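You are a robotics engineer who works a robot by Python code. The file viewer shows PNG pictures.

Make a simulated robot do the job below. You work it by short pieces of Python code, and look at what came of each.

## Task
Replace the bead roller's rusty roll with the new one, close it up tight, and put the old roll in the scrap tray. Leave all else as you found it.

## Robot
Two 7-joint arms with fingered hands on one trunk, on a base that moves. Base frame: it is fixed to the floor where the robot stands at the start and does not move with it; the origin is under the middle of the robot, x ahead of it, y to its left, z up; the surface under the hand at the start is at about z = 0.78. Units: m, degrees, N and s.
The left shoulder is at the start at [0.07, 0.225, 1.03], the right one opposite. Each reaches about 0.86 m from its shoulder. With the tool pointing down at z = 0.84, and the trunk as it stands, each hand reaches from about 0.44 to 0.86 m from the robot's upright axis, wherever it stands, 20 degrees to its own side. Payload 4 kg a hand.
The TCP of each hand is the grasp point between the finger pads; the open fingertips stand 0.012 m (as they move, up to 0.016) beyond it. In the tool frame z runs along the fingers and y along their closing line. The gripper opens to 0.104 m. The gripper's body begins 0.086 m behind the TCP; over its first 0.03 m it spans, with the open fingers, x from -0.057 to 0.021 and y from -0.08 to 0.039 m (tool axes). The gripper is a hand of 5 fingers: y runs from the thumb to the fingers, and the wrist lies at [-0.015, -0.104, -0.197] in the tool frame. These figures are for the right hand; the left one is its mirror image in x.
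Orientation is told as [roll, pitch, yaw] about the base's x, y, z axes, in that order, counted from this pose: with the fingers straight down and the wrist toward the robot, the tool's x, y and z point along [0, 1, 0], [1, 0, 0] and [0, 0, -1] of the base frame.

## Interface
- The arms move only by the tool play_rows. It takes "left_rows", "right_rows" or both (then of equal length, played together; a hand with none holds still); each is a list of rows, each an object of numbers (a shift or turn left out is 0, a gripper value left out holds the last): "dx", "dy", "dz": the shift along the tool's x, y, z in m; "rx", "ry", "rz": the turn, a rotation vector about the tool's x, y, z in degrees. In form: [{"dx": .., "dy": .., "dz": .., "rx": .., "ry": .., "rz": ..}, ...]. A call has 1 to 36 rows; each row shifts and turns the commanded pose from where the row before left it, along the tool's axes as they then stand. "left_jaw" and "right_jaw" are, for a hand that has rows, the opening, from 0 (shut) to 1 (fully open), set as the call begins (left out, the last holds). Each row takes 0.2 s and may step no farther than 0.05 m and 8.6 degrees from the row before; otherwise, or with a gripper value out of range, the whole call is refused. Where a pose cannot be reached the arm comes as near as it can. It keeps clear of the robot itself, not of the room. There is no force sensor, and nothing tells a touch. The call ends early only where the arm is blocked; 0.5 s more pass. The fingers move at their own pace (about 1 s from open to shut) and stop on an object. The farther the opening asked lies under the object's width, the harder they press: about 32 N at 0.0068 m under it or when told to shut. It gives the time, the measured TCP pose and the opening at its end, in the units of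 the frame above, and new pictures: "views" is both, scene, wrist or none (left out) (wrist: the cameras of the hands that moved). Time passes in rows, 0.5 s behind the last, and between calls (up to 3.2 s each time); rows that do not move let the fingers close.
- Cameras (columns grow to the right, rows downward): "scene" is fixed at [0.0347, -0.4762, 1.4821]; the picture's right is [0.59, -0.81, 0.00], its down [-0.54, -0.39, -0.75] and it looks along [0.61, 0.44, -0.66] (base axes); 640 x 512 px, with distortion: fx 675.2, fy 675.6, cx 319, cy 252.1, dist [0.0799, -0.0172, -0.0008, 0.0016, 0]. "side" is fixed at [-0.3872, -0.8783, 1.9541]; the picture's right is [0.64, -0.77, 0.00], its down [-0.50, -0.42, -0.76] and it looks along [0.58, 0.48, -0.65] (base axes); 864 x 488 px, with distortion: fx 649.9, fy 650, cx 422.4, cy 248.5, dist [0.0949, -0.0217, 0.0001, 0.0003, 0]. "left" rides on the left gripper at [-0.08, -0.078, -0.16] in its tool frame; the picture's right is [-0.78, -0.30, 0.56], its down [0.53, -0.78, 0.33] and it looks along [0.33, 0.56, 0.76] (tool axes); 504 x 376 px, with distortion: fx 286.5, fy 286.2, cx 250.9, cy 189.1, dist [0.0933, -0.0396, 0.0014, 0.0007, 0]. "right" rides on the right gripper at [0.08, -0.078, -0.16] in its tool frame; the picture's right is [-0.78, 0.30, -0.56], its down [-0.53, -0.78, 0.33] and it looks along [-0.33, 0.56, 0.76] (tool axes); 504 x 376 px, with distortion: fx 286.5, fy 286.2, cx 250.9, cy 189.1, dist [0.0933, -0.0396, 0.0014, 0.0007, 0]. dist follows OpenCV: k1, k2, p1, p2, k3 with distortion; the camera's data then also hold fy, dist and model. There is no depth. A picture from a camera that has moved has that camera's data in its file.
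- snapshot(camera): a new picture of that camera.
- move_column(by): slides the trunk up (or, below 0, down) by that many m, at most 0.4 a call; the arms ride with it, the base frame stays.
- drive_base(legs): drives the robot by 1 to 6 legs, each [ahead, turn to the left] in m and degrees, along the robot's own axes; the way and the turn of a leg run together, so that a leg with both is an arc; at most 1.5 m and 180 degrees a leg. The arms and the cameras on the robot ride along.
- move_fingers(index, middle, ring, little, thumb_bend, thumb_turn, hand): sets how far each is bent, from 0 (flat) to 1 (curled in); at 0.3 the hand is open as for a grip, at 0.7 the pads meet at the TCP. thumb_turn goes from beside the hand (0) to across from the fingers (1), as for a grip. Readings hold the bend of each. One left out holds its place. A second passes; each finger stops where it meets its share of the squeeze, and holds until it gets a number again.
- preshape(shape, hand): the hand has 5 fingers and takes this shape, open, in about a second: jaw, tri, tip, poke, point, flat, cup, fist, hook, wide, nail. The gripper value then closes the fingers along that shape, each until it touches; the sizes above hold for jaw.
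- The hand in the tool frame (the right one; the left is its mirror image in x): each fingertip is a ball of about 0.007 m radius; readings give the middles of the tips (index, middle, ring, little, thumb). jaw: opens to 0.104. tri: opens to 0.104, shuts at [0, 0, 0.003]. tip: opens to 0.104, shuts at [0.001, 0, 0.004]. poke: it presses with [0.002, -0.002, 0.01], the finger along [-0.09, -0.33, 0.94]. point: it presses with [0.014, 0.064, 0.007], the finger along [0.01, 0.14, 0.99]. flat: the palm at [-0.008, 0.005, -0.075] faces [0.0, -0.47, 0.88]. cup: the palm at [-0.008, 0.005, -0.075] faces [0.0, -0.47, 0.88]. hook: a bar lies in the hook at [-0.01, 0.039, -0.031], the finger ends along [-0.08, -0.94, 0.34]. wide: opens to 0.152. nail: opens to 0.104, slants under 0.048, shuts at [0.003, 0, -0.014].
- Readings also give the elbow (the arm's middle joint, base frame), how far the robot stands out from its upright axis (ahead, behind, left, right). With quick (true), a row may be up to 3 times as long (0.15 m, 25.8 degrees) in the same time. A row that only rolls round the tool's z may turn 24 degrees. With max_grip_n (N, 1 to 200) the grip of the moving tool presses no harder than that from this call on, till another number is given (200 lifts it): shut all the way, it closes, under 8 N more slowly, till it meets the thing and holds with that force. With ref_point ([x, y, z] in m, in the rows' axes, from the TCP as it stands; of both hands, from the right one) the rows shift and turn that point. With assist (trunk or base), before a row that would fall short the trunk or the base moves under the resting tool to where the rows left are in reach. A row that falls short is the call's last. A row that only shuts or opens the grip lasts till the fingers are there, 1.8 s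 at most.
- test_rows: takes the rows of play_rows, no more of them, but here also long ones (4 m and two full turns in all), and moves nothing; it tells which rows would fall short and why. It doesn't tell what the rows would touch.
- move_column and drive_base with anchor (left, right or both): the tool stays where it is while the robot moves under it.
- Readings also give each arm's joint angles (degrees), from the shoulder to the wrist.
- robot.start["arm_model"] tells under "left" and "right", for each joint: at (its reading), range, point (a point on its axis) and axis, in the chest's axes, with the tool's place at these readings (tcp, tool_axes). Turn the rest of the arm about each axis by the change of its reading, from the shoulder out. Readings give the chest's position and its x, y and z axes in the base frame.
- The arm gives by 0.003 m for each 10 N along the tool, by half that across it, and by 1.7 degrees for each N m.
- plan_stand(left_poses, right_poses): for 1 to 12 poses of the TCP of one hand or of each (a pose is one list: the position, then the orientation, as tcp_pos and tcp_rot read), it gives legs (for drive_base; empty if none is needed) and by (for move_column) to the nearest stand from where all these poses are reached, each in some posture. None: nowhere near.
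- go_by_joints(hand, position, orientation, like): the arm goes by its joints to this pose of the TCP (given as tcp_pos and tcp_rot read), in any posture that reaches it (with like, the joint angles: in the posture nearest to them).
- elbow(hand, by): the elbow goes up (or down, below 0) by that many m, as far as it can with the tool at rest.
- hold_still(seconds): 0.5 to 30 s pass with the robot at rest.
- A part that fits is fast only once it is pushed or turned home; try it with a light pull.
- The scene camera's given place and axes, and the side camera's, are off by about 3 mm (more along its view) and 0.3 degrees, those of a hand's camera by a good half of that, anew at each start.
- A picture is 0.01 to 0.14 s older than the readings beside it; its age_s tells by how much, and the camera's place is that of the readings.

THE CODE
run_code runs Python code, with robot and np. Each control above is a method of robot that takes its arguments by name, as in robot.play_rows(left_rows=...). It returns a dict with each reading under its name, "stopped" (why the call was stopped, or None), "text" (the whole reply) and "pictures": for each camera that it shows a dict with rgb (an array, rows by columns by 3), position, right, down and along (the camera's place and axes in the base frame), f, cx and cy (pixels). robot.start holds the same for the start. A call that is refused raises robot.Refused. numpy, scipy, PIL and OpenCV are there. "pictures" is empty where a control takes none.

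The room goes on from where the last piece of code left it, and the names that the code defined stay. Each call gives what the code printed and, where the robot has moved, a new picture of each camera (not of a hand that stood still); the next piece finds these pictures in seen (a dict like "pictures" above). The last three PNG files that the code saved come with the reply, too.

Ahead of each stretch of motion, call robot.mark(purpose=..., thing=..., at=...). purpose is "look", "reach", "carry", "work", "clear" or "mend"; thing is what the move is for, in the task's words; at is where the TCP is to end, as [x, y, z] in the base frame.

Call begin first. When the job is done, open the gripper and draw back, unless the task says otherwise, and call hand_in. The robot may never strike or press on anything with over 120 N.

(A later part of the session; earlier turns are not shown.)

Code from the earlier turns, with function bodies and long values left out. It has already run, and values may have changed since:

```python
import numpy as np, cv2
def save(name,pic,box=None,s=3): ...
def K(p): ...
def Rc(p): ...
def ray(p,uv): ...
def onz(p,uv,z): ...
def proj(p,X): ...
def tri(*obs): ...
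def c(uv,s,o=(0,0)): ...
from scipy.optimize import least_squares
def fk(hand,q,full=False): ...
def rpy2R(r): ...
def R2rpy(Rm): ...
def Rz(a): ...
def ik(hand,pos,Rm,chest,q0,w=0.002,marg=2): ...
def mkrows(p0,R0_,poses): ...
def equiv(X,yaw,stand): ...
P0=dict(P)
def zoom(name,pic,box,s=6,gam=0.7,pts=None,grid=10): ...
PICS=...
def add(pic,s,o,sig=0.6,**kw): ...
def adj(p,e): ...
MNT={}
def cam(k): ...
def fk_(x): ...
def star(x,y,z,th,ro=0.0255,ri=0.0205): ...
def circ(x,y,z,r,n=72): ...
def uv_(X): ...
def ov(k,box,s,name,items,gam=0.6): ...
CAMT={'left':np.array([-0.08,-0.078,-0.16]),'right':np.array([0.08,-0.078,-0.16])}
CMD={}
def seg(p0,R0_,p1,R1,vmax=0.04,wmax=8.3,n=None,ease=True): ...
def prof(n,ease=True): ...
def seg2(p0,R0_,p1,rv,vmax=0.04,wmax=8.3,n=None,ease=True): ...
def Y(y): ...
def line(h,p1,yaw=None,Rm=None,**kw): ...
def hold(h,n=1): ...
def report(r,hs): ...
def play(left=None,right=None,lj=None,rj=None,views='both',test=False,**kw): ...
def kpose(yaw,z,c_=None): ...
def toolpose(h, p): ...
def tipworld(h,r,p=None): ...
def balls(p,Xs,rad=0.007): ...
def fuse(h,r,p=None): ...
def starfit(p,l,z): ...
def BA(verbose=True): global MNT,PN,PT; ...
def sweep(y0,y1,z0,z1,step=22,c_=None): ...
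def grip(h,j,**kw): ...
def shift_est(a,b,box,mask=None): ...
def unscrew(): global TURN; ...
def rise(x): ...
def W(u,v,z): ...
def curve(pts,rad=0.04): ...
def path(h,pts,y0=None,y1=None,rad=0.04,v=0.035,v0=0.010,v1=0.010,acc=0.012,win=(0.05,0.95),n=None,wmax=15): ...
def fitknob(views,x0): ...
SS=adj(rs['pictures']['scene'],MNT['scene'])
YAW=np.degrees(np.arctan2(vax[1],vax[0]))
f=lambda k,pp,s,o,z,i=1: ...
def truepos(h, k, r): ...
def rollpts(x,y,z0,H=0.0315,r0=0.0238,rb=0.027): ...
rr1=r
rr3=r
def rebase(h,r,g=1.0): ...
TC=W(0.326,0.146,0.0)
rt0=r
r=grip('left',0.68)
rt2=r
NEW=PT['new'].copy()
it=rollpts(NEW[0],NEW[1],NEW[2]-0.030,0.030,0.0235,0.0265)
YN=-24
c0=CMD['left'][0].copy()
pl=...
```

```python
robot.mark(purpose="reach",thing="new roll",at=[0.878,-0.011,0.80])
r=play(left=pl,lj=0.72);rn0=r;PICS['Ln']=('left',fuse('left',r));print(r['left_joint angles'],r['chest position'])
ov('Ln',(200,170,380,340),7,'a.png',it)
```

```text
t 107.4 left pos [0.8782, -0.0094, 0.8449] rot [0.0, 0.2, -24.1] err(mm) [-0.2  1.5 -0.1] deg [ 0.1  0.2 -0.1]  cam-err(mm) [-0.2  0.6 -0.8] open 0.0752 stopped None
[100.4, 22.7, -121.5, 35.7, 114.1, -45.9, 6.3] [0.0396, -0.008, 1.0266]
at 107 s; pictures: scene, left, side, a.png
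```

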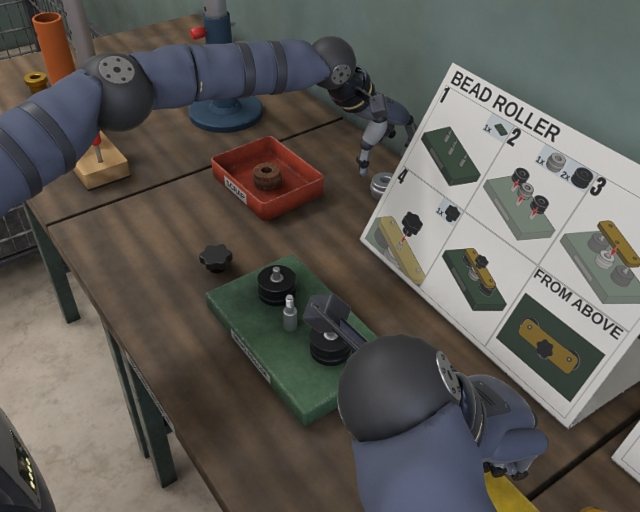

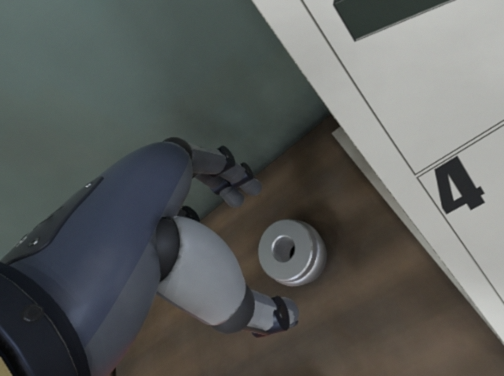

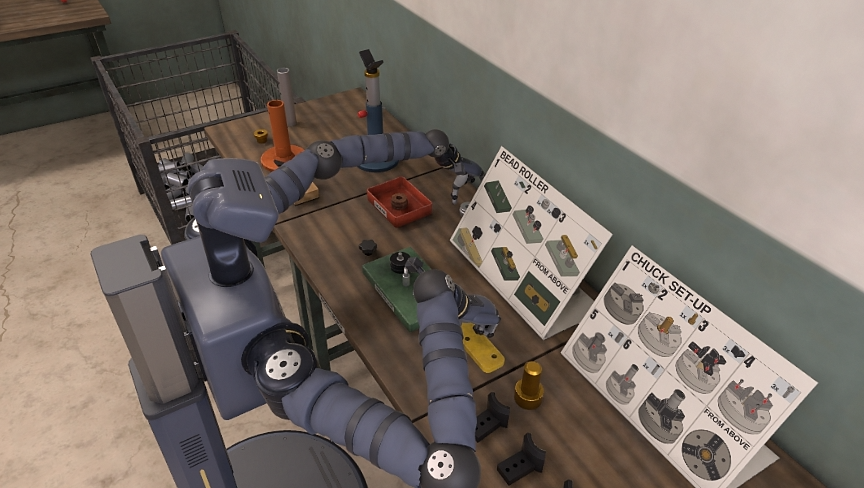

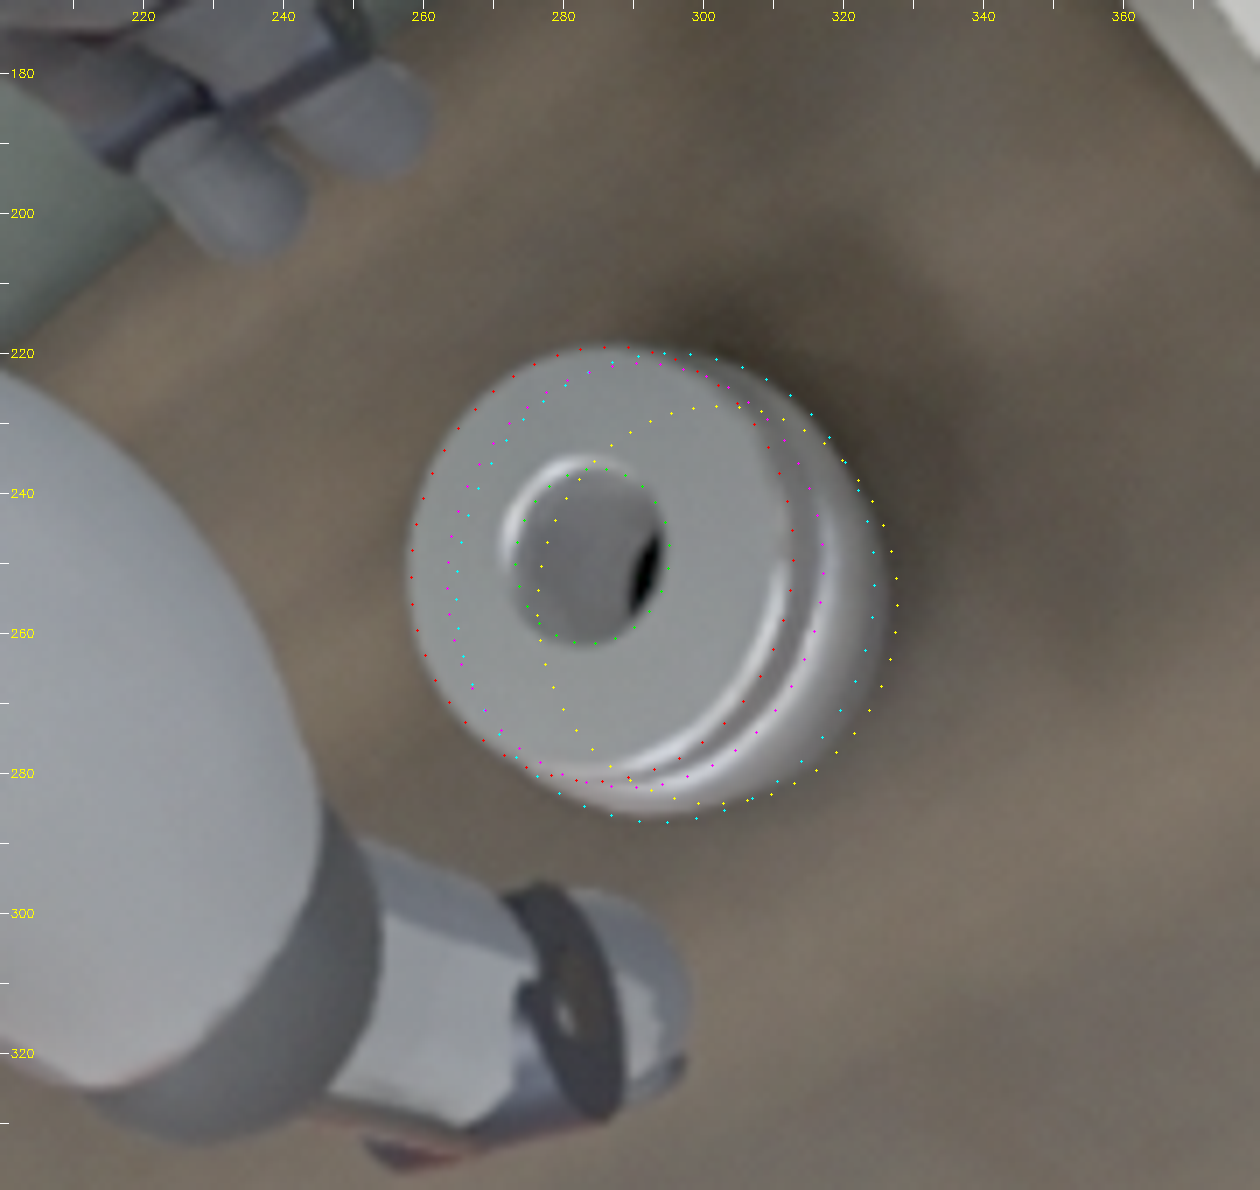

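```python
Sp=np.array([PT[k] for k in('sBL','sBR','g1','g2','g5','g6','b1c','b2b','fa4')]);m=Sp.mean(0);nrm=np.linalg.svd(Sp-m)[2][2];nrm*=np.sign(nrm[2])
tgt=np.array([NEW[0],NEW[1],0.799])-0.0005*Y(YN)[:,0]
cp=tgt+Y(YN)@CAMT['left'];print('camera to sheet plane',(cp-m)@nrm,uv_(cp),uv_(PT['g5']),uv_(PT['b1c']))
rebase('left',rn0,0.6)
if (cp-m)@nrm>0.035:
    r=play(left=line('left',tgt,YN,n=4));rn1=r;PICS['Ln1']=('left',fuse('left',r))
    ov('Ln1',(180,160,340,330),7,'a.png',it)
```

```text
camera to sheet plane 0.0612921874713367 [0.116  0.2161 0.959 ] [0.1005 0.2562 0.9036] [0.0947 0.2841 0.9546]
t 108.5 left pos [0.8783, -0.0116, 0.7986] rot [0.0, 0.2, -24.1] err(mm) [ 0.1 -0.2 -0.4] deg [ 0.1  0.2 -0.1]  cam-err(mm) [-0.3 -0.7  0. ] open 0.0752 stopped None
at 108 s; pictures: scene, left, side, a.png
```

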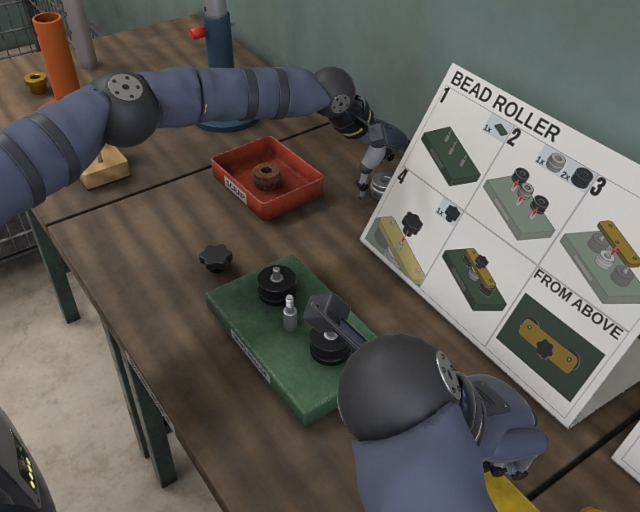

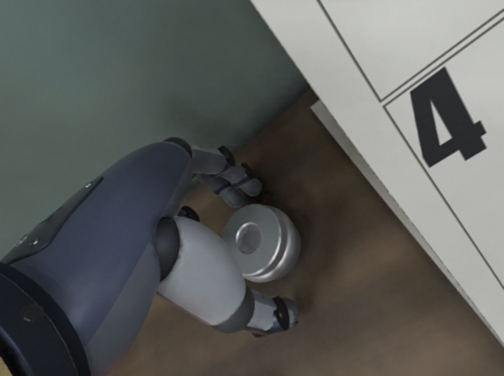

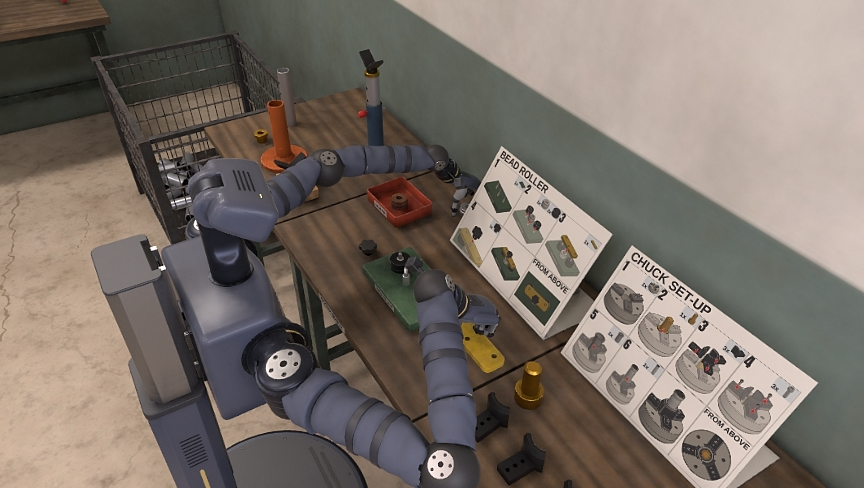

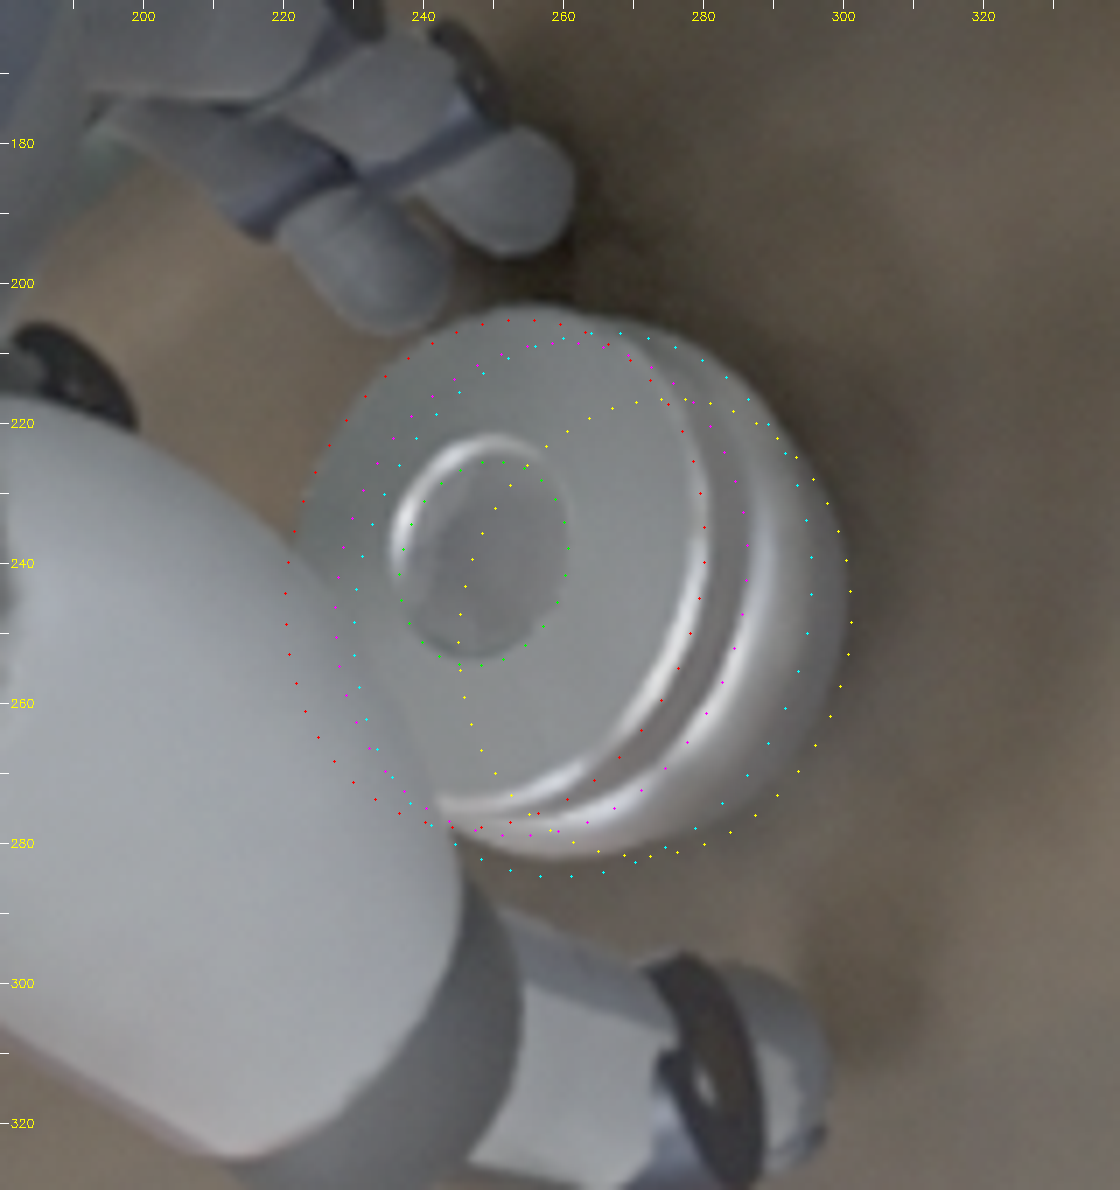

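```python
r=play(left=hold('left',2),lj=0.0);rn2=r;print(r['left_fingertips'])
robot.mark(purpose="carry",thing="new roll, onto the bead roller's middle pin",at=[0.513,-0.086,0.828])
c0=CMD['left'][0].copy();RC=np.array([PT['stud'][0],PT['stud'][1],0]);u0=uv_(c0)
pl=path('left',[W(u0[0],u0[1]-0.004,0.865),W(0.178,0.11,0.905),RC+[0,0,0.908],RC+[0,0,0.894]],YN,YAW,v=0.042,rad=[0.03,0.07,0.012],v0=0.008,v1=0.007,wmax=8.5)
for p_,R_ in pl:print(uv_(p_).round(3))
r=play(left=pl);rn3=r;PICS['Ln3']=('left',fuse('left',r));print(r['left_fingertips'],r['left_elbow'])
zoom('a.png',rn2['pictures']['left'],(180,160,340,330),6,0.6)
zoom('b.png',r['pictures']['left'],(180,160,400,330),6,0.6,pts=[((255,0,255),proj(cam('Ln3'),[PT['pinR'],PT['stud']]))])
zoom('c.png',r['pictures']['scene'],(240,230,360,370),8,0.6)
```

```text
t 110.4 left pos [0.8779, -0.0115, 0.7988] rot [0.0, 0.3, -24.1] err(mm) [-0.3 -0.1 -0.2] deg [ 0.1  0.3 -0.1]  cam-err(mm) [-0.6 -0.5  0.2] open 0.0389 stopped None
[[-0.0094, 0.0272, 0.0047], [0.0092, 0.0287, 0.0045], [0.0248, -0.0073, -0.0584], [0.0364, -0.0084, -0.0654], [-0.0004, -0.0302, 0.0027]]
[0.189 0.3   0.807]
[0.189 0.299 0.825]
[0.188 0.292 0.854]
[0.187 0.258 0.873]
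[0.184 0.219 0.882]
[0.182 0.181 0.89 ]
[0.174 0.143 0.897]
[0.155 0.108 0.902]
[0.13  0.078 0.905]
[0.1   0.053 0.906]
[0.068 0.029 0.907]
[0.036 0.006 0.907]
[ 0.012 -0.012  0.908]
[ 0.    -0.02   0.901]
[ 0.    -0.02   0.894]
t 113.9 left pos [0.5116, -0.0872, 0.8946] rot [0.1, 0.0, -18.8] err(mm) [-1.6 -1.5  0.6] deg [ 0.1 -0.   0.1]  cam-err(mm) [-2.2  0.1  0.2] open 0.0355 stopped None
[[-0.0093, 0.0268, 0.0048], [0.0087, 0.0284, 0.0038], [0.0247, -0.0042, -0.0663], [0.0368, -0.0064, -0.0715], [-0.0004, -0.0302, 0.0027]] [0.4585, 0.2538, 1.1958]
at 114 s; pictures: scene, left, side, a.png, b.png, c.png
```

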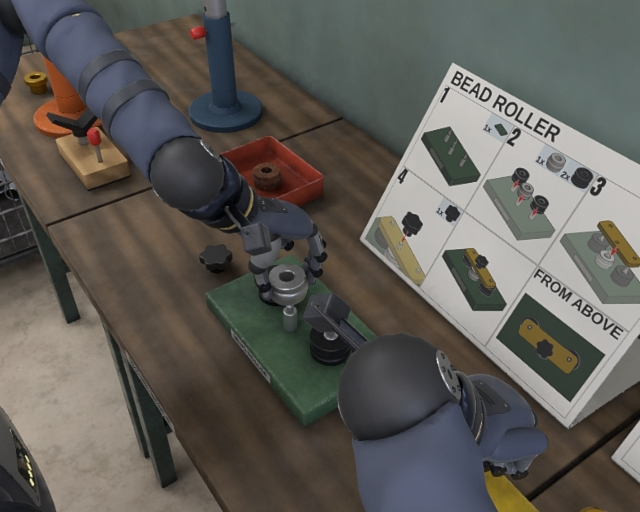

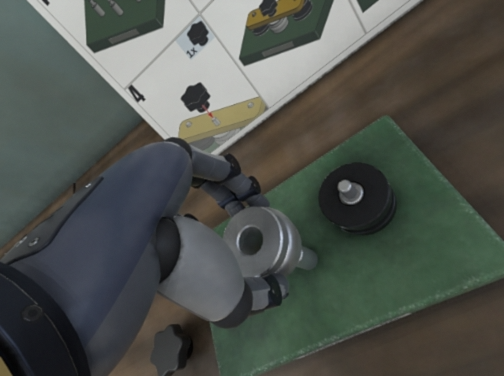

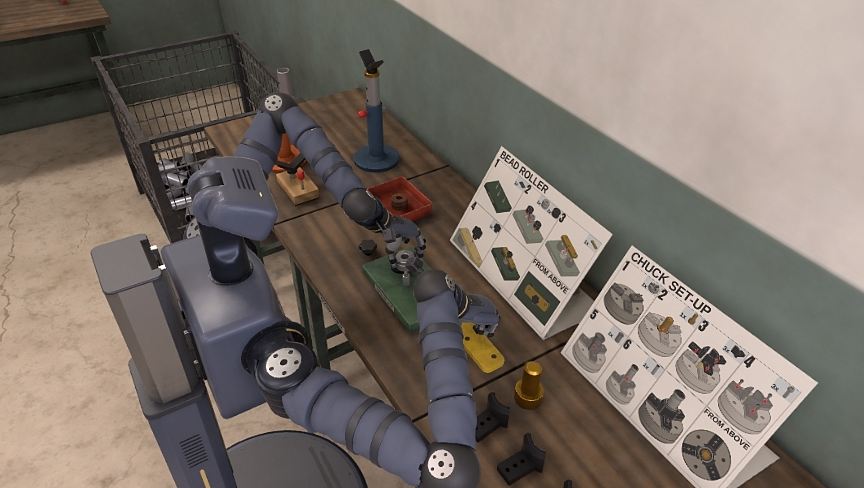

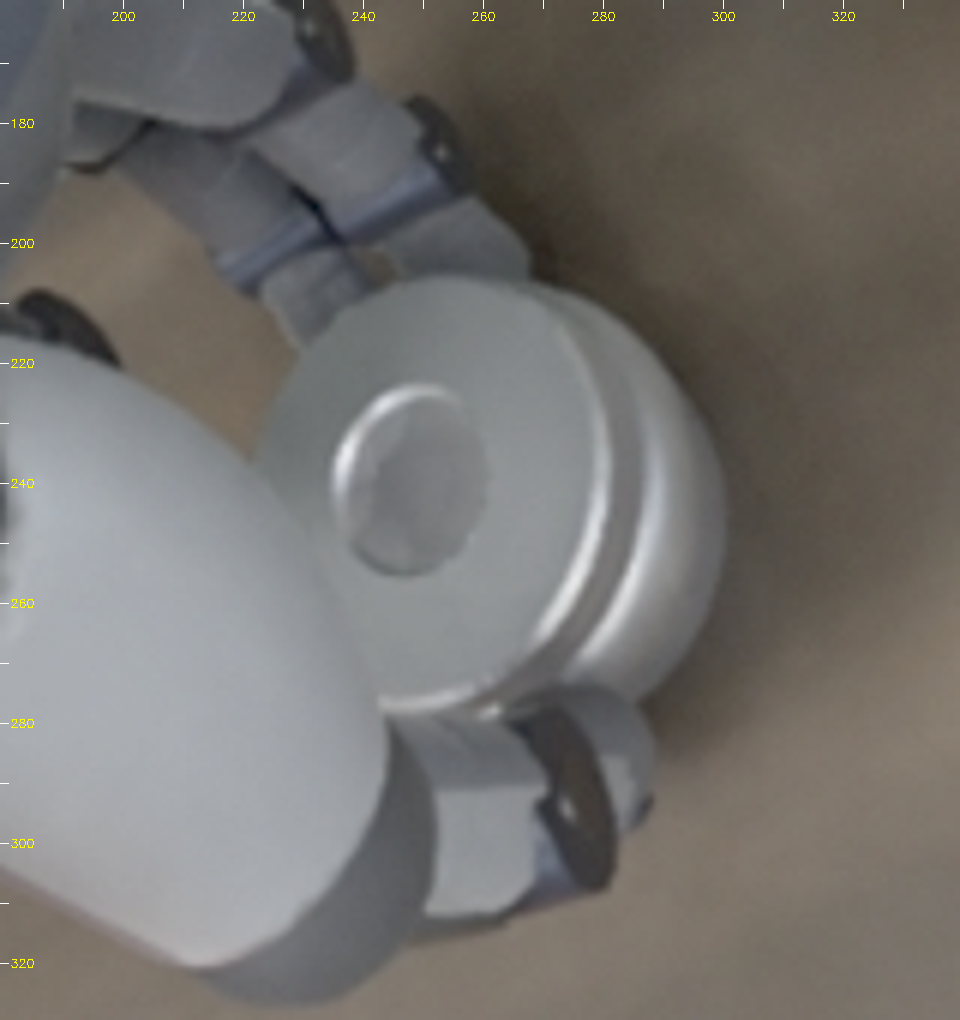

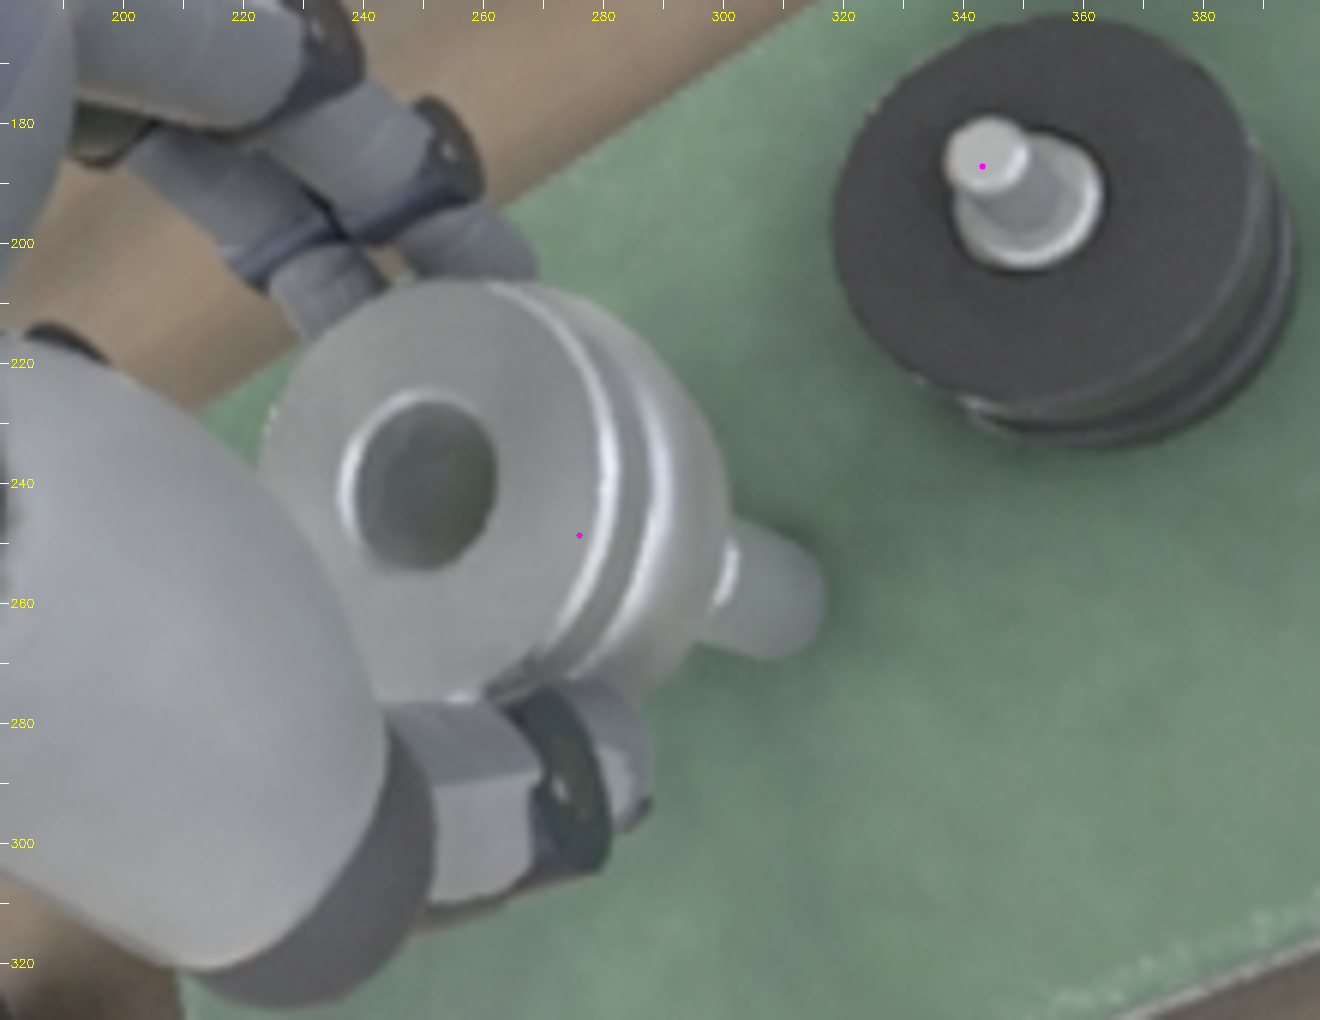

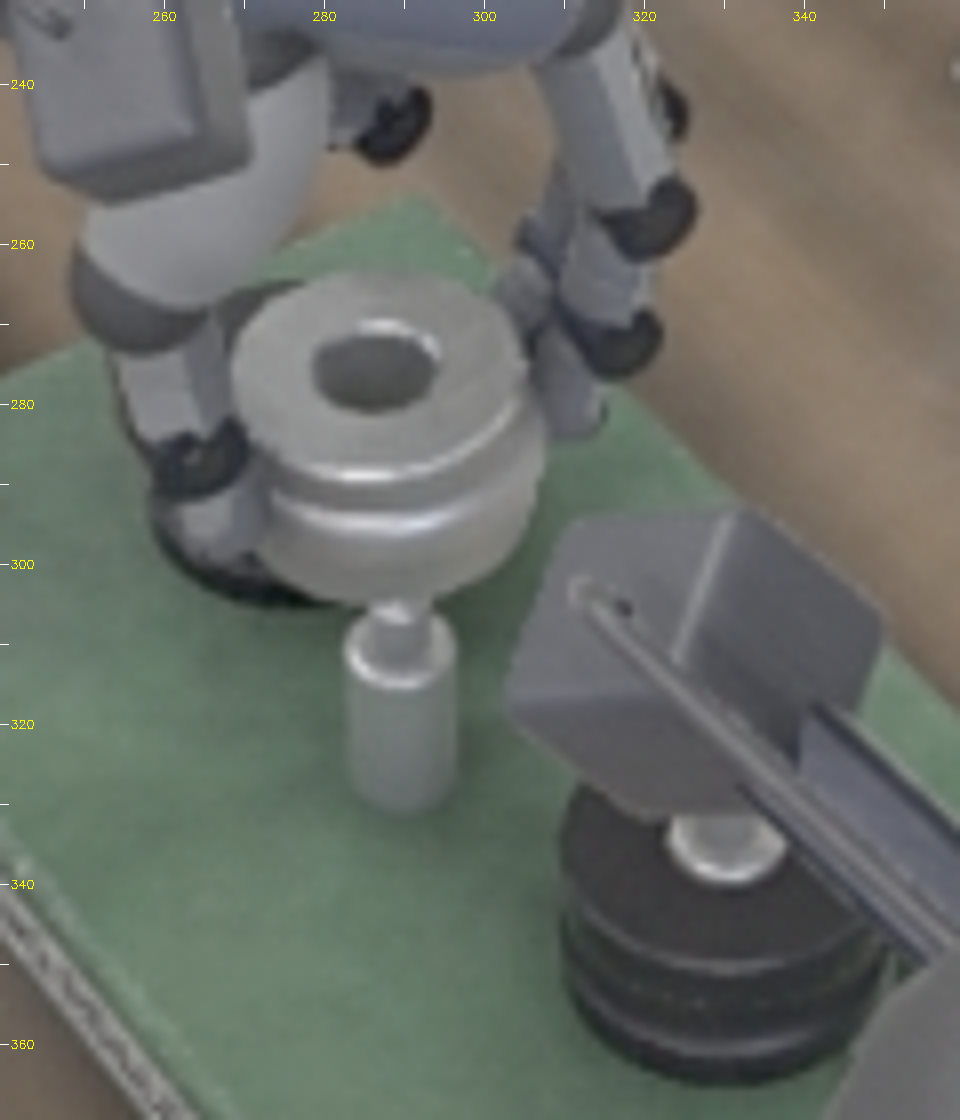

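```python
def gray(p): return cv2.cvtColor(p['rgb'],cv2.COLOR_RGB2GRAY).astype(np.float32)
def track(kref,knew,names,half=7,minscore=0.8):
    # locate known landmarks of picture kref in picture knew by local warping + correlation
    from scipy.ndimage import map_coordinates
    A,B=gray(PICS[kref][1]),gray(PICS[knew][1]);ca,cb=cam(kref),adj(PICS[knew][1],MNT[PICS[knew][0]]);out={}
    for n in names:
        X=PT[n];nv=np.array([0,0,1.]) if n in('pinL','pinR','stud','FL','FR','NL','NR') else nrm
        ub=proj(cb,X)[0]
        if not(half+5<ub[0]<B.shape[1]-half-5 and half+5<ub[1]<B.shape[0]-half-5):continue
        g=np.stack(np.meshgrid(np.arange(-half,half+1),np.arange(-half,half+1)),-1).reshape(-1,2)+ub
        x=cv2.undistortPoints(g[:,None].astype(float),K(cb),np.array(cb['dist'],float))[:,0];d=np.c_[x,np.ones(len(x))]@Rc(cb).T
        Pw=cb['position']+d*(((X-cb['position'])@nv)/(d@nv))[:,None];ua=proj(ca,Pw)
        if ua.min()<0 or ua[:,0].max()>A.shape[1]-1 or ua[:,1].max()>A.shape[0]-1:continue
        T=map_coordinates(A,[ua[:,1],ua[:,0]],order=3);T=(T-T.mean())/T.std()
        def f(v):
            I=map_coordinates(B,[g[:,1]+v[1],g[:,0]+v[0]],order=1);return (I-I.mean())/(I.std()+1e-6)-T
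        st0=min(((a,b) for a in range(-5,6) for b in range(-5,6)),key=lambda v:(f(v)**2).sum())
        s=least_squares(f,np.array(st0)+0.13,diff_step=None,jac='3-point');sc=1-(s.fun**2).mean()/2
        if sc>minscore: out[n]=(ub+s.x,sc)
    return out
def locate(knew,obs,verbose=True):
    cn,p=PICS[knew];ns=list(obs);U=np.array([obs[n][0] for n in ns]);X=np.array([PT[n] for n in ns])
    def f(e): return np.r_[((proj(adj(p,MNT[cn]+e),X)-U)/0.4).ravel(),e/np.array([.8,.8,.8,.06,.06,.06])]
    s=least_squares(f,np.zeros(6),loss='soft_l1',f_scale=2);PN[knew]=s.x
    if verbose:print(knew,'pose corr',s.x.round(2),{n:(e*0.4).round(1).tolist() for n,e in zip(ns,s.fun[:2*len(ns)].reshape(-1,2))})
ob=track('Lr','Ln3',['pinR','FR','g1','g5','g3','g4','b5a','b5b','b1b','h4a','h4b']);locate('Ln3',ob)
Sn=adj(rn3['pictures']['scene'],MNT['scene'])
hl=c((424,483),6,(180,160));hs=c((376,370),8,(240,230))
X,e=tri((cam('Ln3'),hl),(Sn,hs));print(X,e,'offset from pin axis mm',(X-PT['stud'])[:2]*1e3,'tcp',truepos('left','Ln3',rn3))
itn=rollpts(X[0],X[1],X[2]-0.030,0.030,0.0235,0.0262)
ov('Ln3',(210,190,330,300),10,'a.png',itn)
zoom('b.png',Sn,(255,255,320,335),14,0.6,[(cc,proj(Sn,Z)) for cc,Z in itn]+[((255,0,0),proj(Sn,circ(RC[0],RC[1],0.840,0.009,24)))])
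```

```text
Ln3 pose corr [-0.23  0.58  0.42  0.06  0.03  0.22] {'pinR': [-0.7, 1.0], 'FR': [-0.4, 0.1], 'g1': [0.1, -0.1], 'g5': [0.2, -0.2], 'g3': [0.1, -0.0], 'g4': [0.3, -0.1], 'b5a': [0.1, -0.1], 'b5b': [0.1, -0.0], 'b1b': [0.2, -0.2], 'h4a': [0.0, -0.2], 'h4b': [0.1, -0.1]}
[ 0.5088 -0.087   0.9064] [array([0.1, 0.2]), array([ 0.1, -0.1])] offset from pin axis mm [-4.364  -1.2578] tcp [ 0.5114 -0.0858  0.894 ]
at 114 s; pictures: a.png, b.png
```

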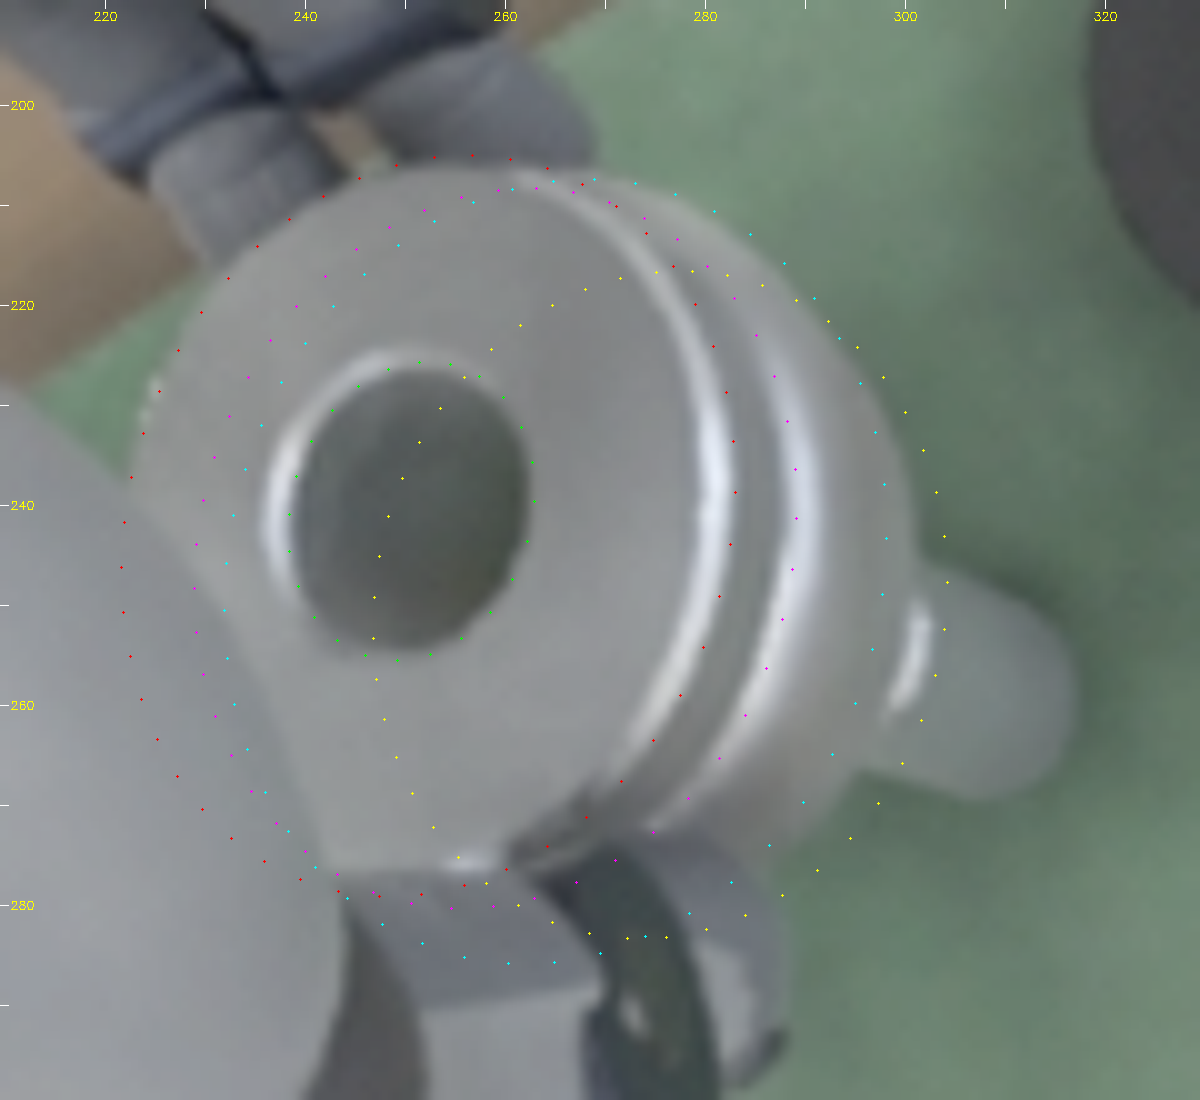

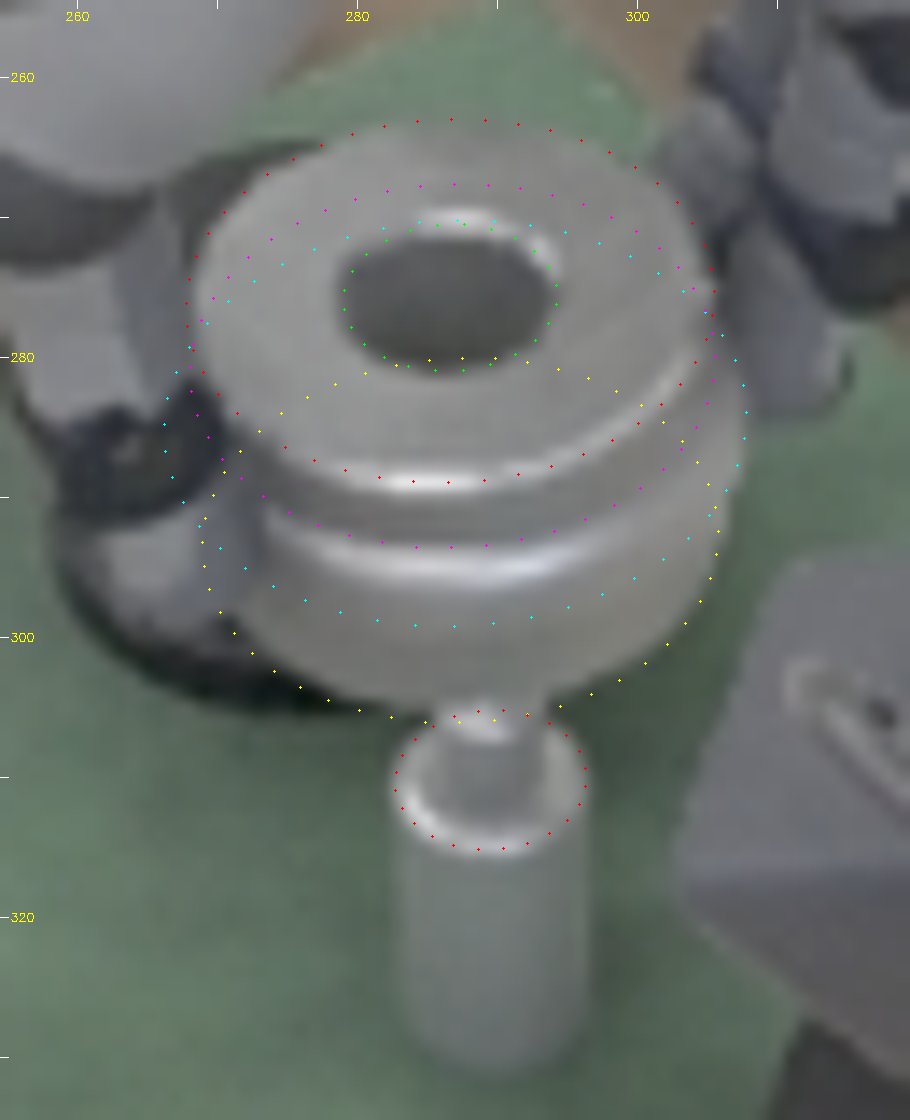

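```python
X=onz(cam('Ln3'),hl,0.9048);X2=onz(Sn,hs,0.9048);print(X,X2)
d=RC[:2]-(X[:2]+X2[:2])/2;print(d)
c0=CMD['left'][0].copy();dd=np.r_[d,0]
po=[(c0+dd*a-[0,0,z],CMD['left'][1]) for a,z in((0.7,0.002),(1,0.006),(1,0.013),(1,0.021),(1,0.027),(1,0.030))]
r=play(left=po);rn4=r;PICS['Ln4']=('left',fuse('left',r))
ob=track('Lr','Ln4',['pinR','FR','g1','g5','g3','g4','b5a','b5b','b1b','h4a','h4b']);locate('Ln4',ob)
Sn=adj(r['pictures']['scene'],MNT['scene'])
tz=truepos('left','Ln4',r);print(tz)
itn=rollpts(RC[0],RC[1],tz[2]+0.0108-0.030,0.030,0.0235,0.0262)+[((255,0,255),[PT['stud']])]
ov('Ln4',(210,190,330,300),10,'a.png',itn)
zoom('b.png',Sn,(255,265,320,340),14,0.6,[(cc,proj(Sn,Z)) for cc,Z in itn])
```

```text
[ 0.51   -0.0865  0.9048] [ 0.5099 -0.0859  0.9048]
[0.0032 0.0005]
t 115.6 left pos [0.5161, -0.0831, 0.8635] rot [-0.1, 0.2, -19.0] err(mm) [-0.3  2.1 -0.5] deg [-0.   0.2 -0.1]  cam-err(mm) [-0.8  1.  -0. ] open 0.0355 stopped None
Ln4 pose corr [0.42 0.12 0.33 0.03 0.05 0.05] {'pinR': [-0.3, 0.4], 'FR': [-0.0, -0.1], 'g5': [0.3, -0.1], 'g3': [0.1, 0.0], 'b5a': [0.1, -0.1], 'b5b': [0.1, -0.1], 'h4a': [-0.0, -0.1], 'h4b': [0.1, -0.1]}
[ 0.5158 -0.0838  0.8632]
at 116 s; pictures: scene, left, side, a.png, b.png
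```

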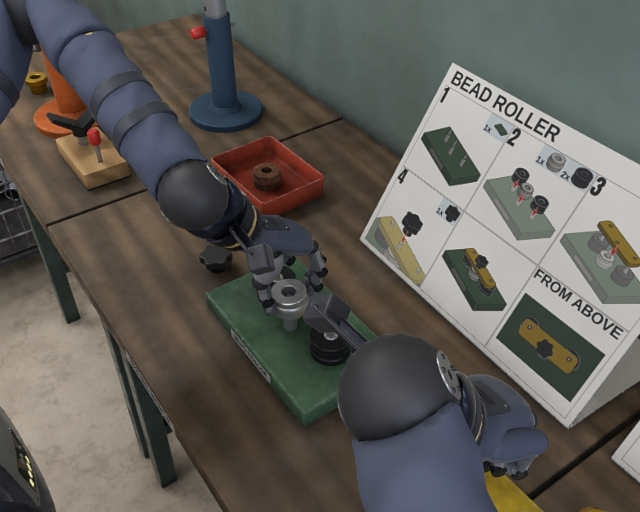

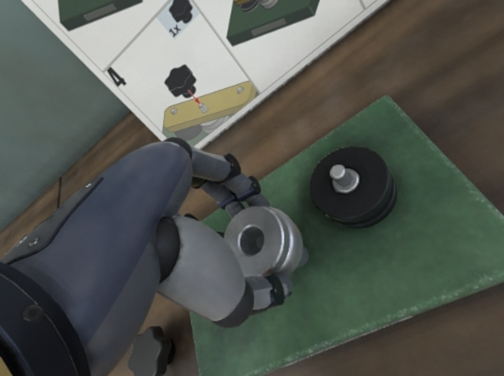

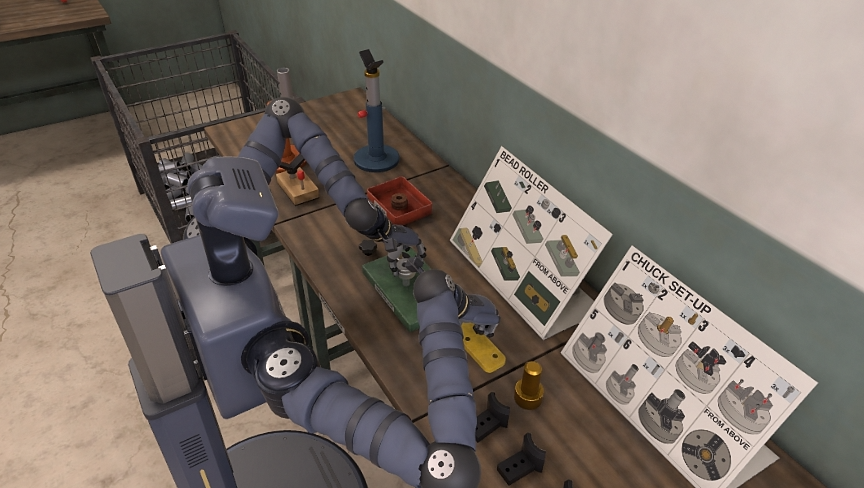

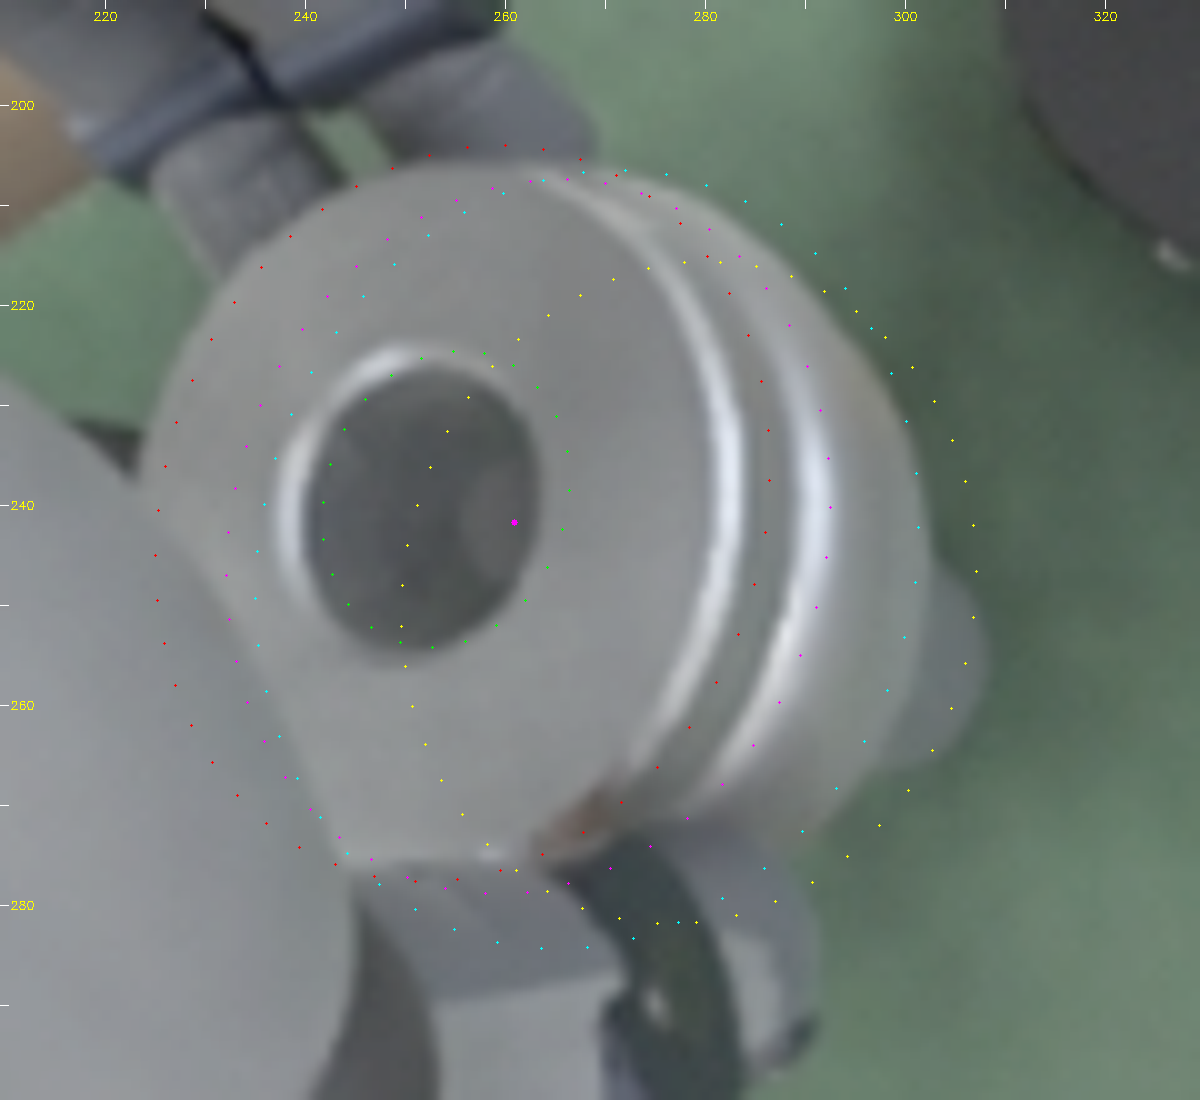

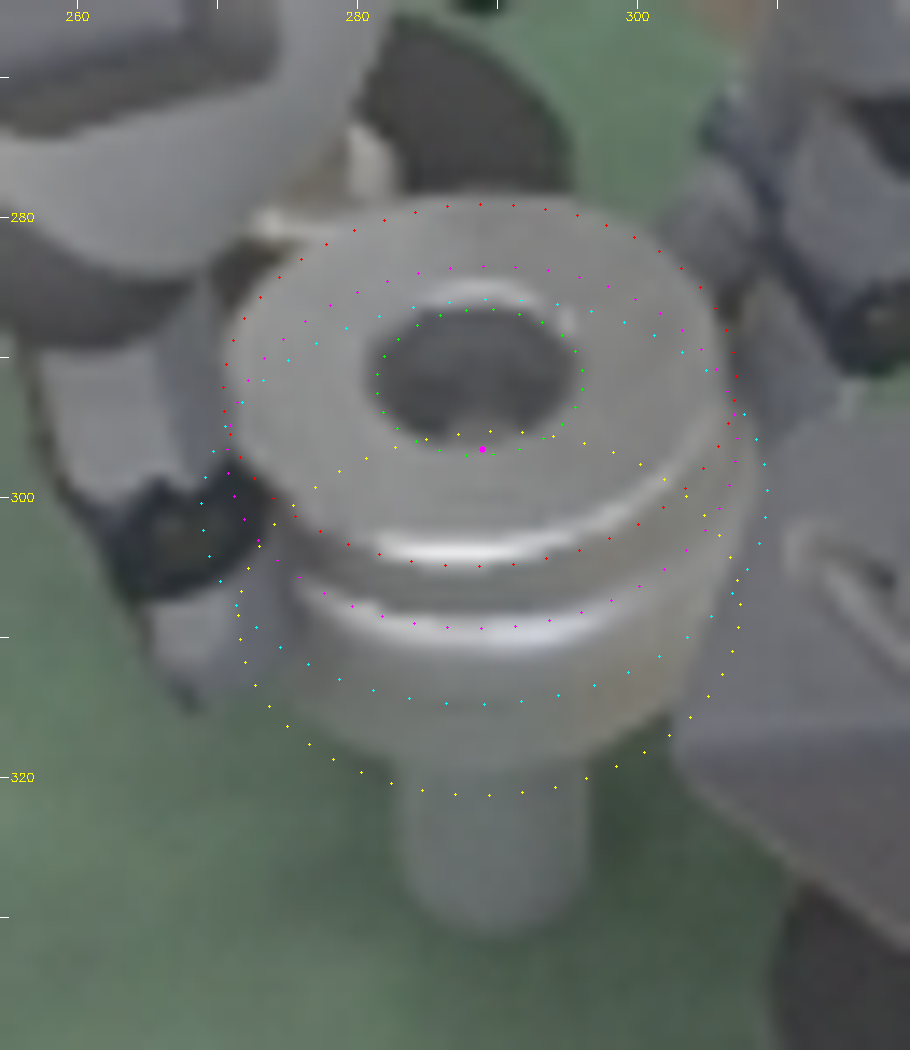

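```python
hl=c((421,505),10,(210,190));hs=c((472,375),14,(255,265))
zt=tz[2]+0.0108
X=onz(cam('Ln4'),hl,zt);X2=onz(Sn,hs,zt);print(X-RC,X2-RC)
d=(RC[:2]-(X[:2]+X2[:2])/2)*0.8;print(d)
c0=CMD['left'][0].copy();dd=np.r_[d,0]
po=[(c0+dd*a-[0,0,z],CMD['left'][1]) for a,z in((1,0.001),(1,0.003),(1,0.006),(1,0.009),(1,0.012))]
r=play(left=po);rn5=r;PICS['Ln5']=('left',fuse('left',r))
ob=track('Lr1','Ln5',['pinR','h4a']);ob.update(track('Lr','Ln5',['FR','g5','g3','b5a','b5b','h4b']));locate('Ln5',ob)
Sn=adj(r['pictures']['scene'],MNT['scene'])
tz=truepos('left','Ln5',r);print(tz)
itn=rollpts(RC[0],RC[1],tz[2]+0.0108-0.030,0.030,0.0235,0.0262)+[((255,0,255),[PT['stud']])]
ov('Ln5',(210,190,330,300),10,'a.png',itn)
zoom('b.png',Sn,(255,270,320,345),14,0.6,[(cc,proj(Sn,Z)) for cc,Z in itn])
```

```text
[0.0008 0.0015 0.874 ] [0.0003 0.0011 0.874 ]
[-0.0004 -0.001 ]
t 116.8 left pos [0.5157, -0.0867, 0.8596] rot [-0.1, -0.2, -19.0] err(mm) [-0.3 -0.4  7.6] deg [-0.2 -0.2 -0.1]  cam-err(mm) [-0.4 -0.8  9.1] open 0.0355 stopped None
Ln5 pose corr [-0.35  0.62  0.45 -0.02 -0.02 -0.  ] {'pinR': [0.2, 0.1], 'h4a': [0.0, 0.2], 'FR': [-0.4, -0.1], 'g5': [0.0, -0.1], 'g3': [-0.1, 0.1], 'b5a': [0.0, -0.1], 'b5b': [0.0, -0.0], 'h4b': [0.1, -0.0]}
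[ 0.5157 -0.0861  0.86  ]
at 117 s; pictures: scene, left, side, a.png, b.png
```

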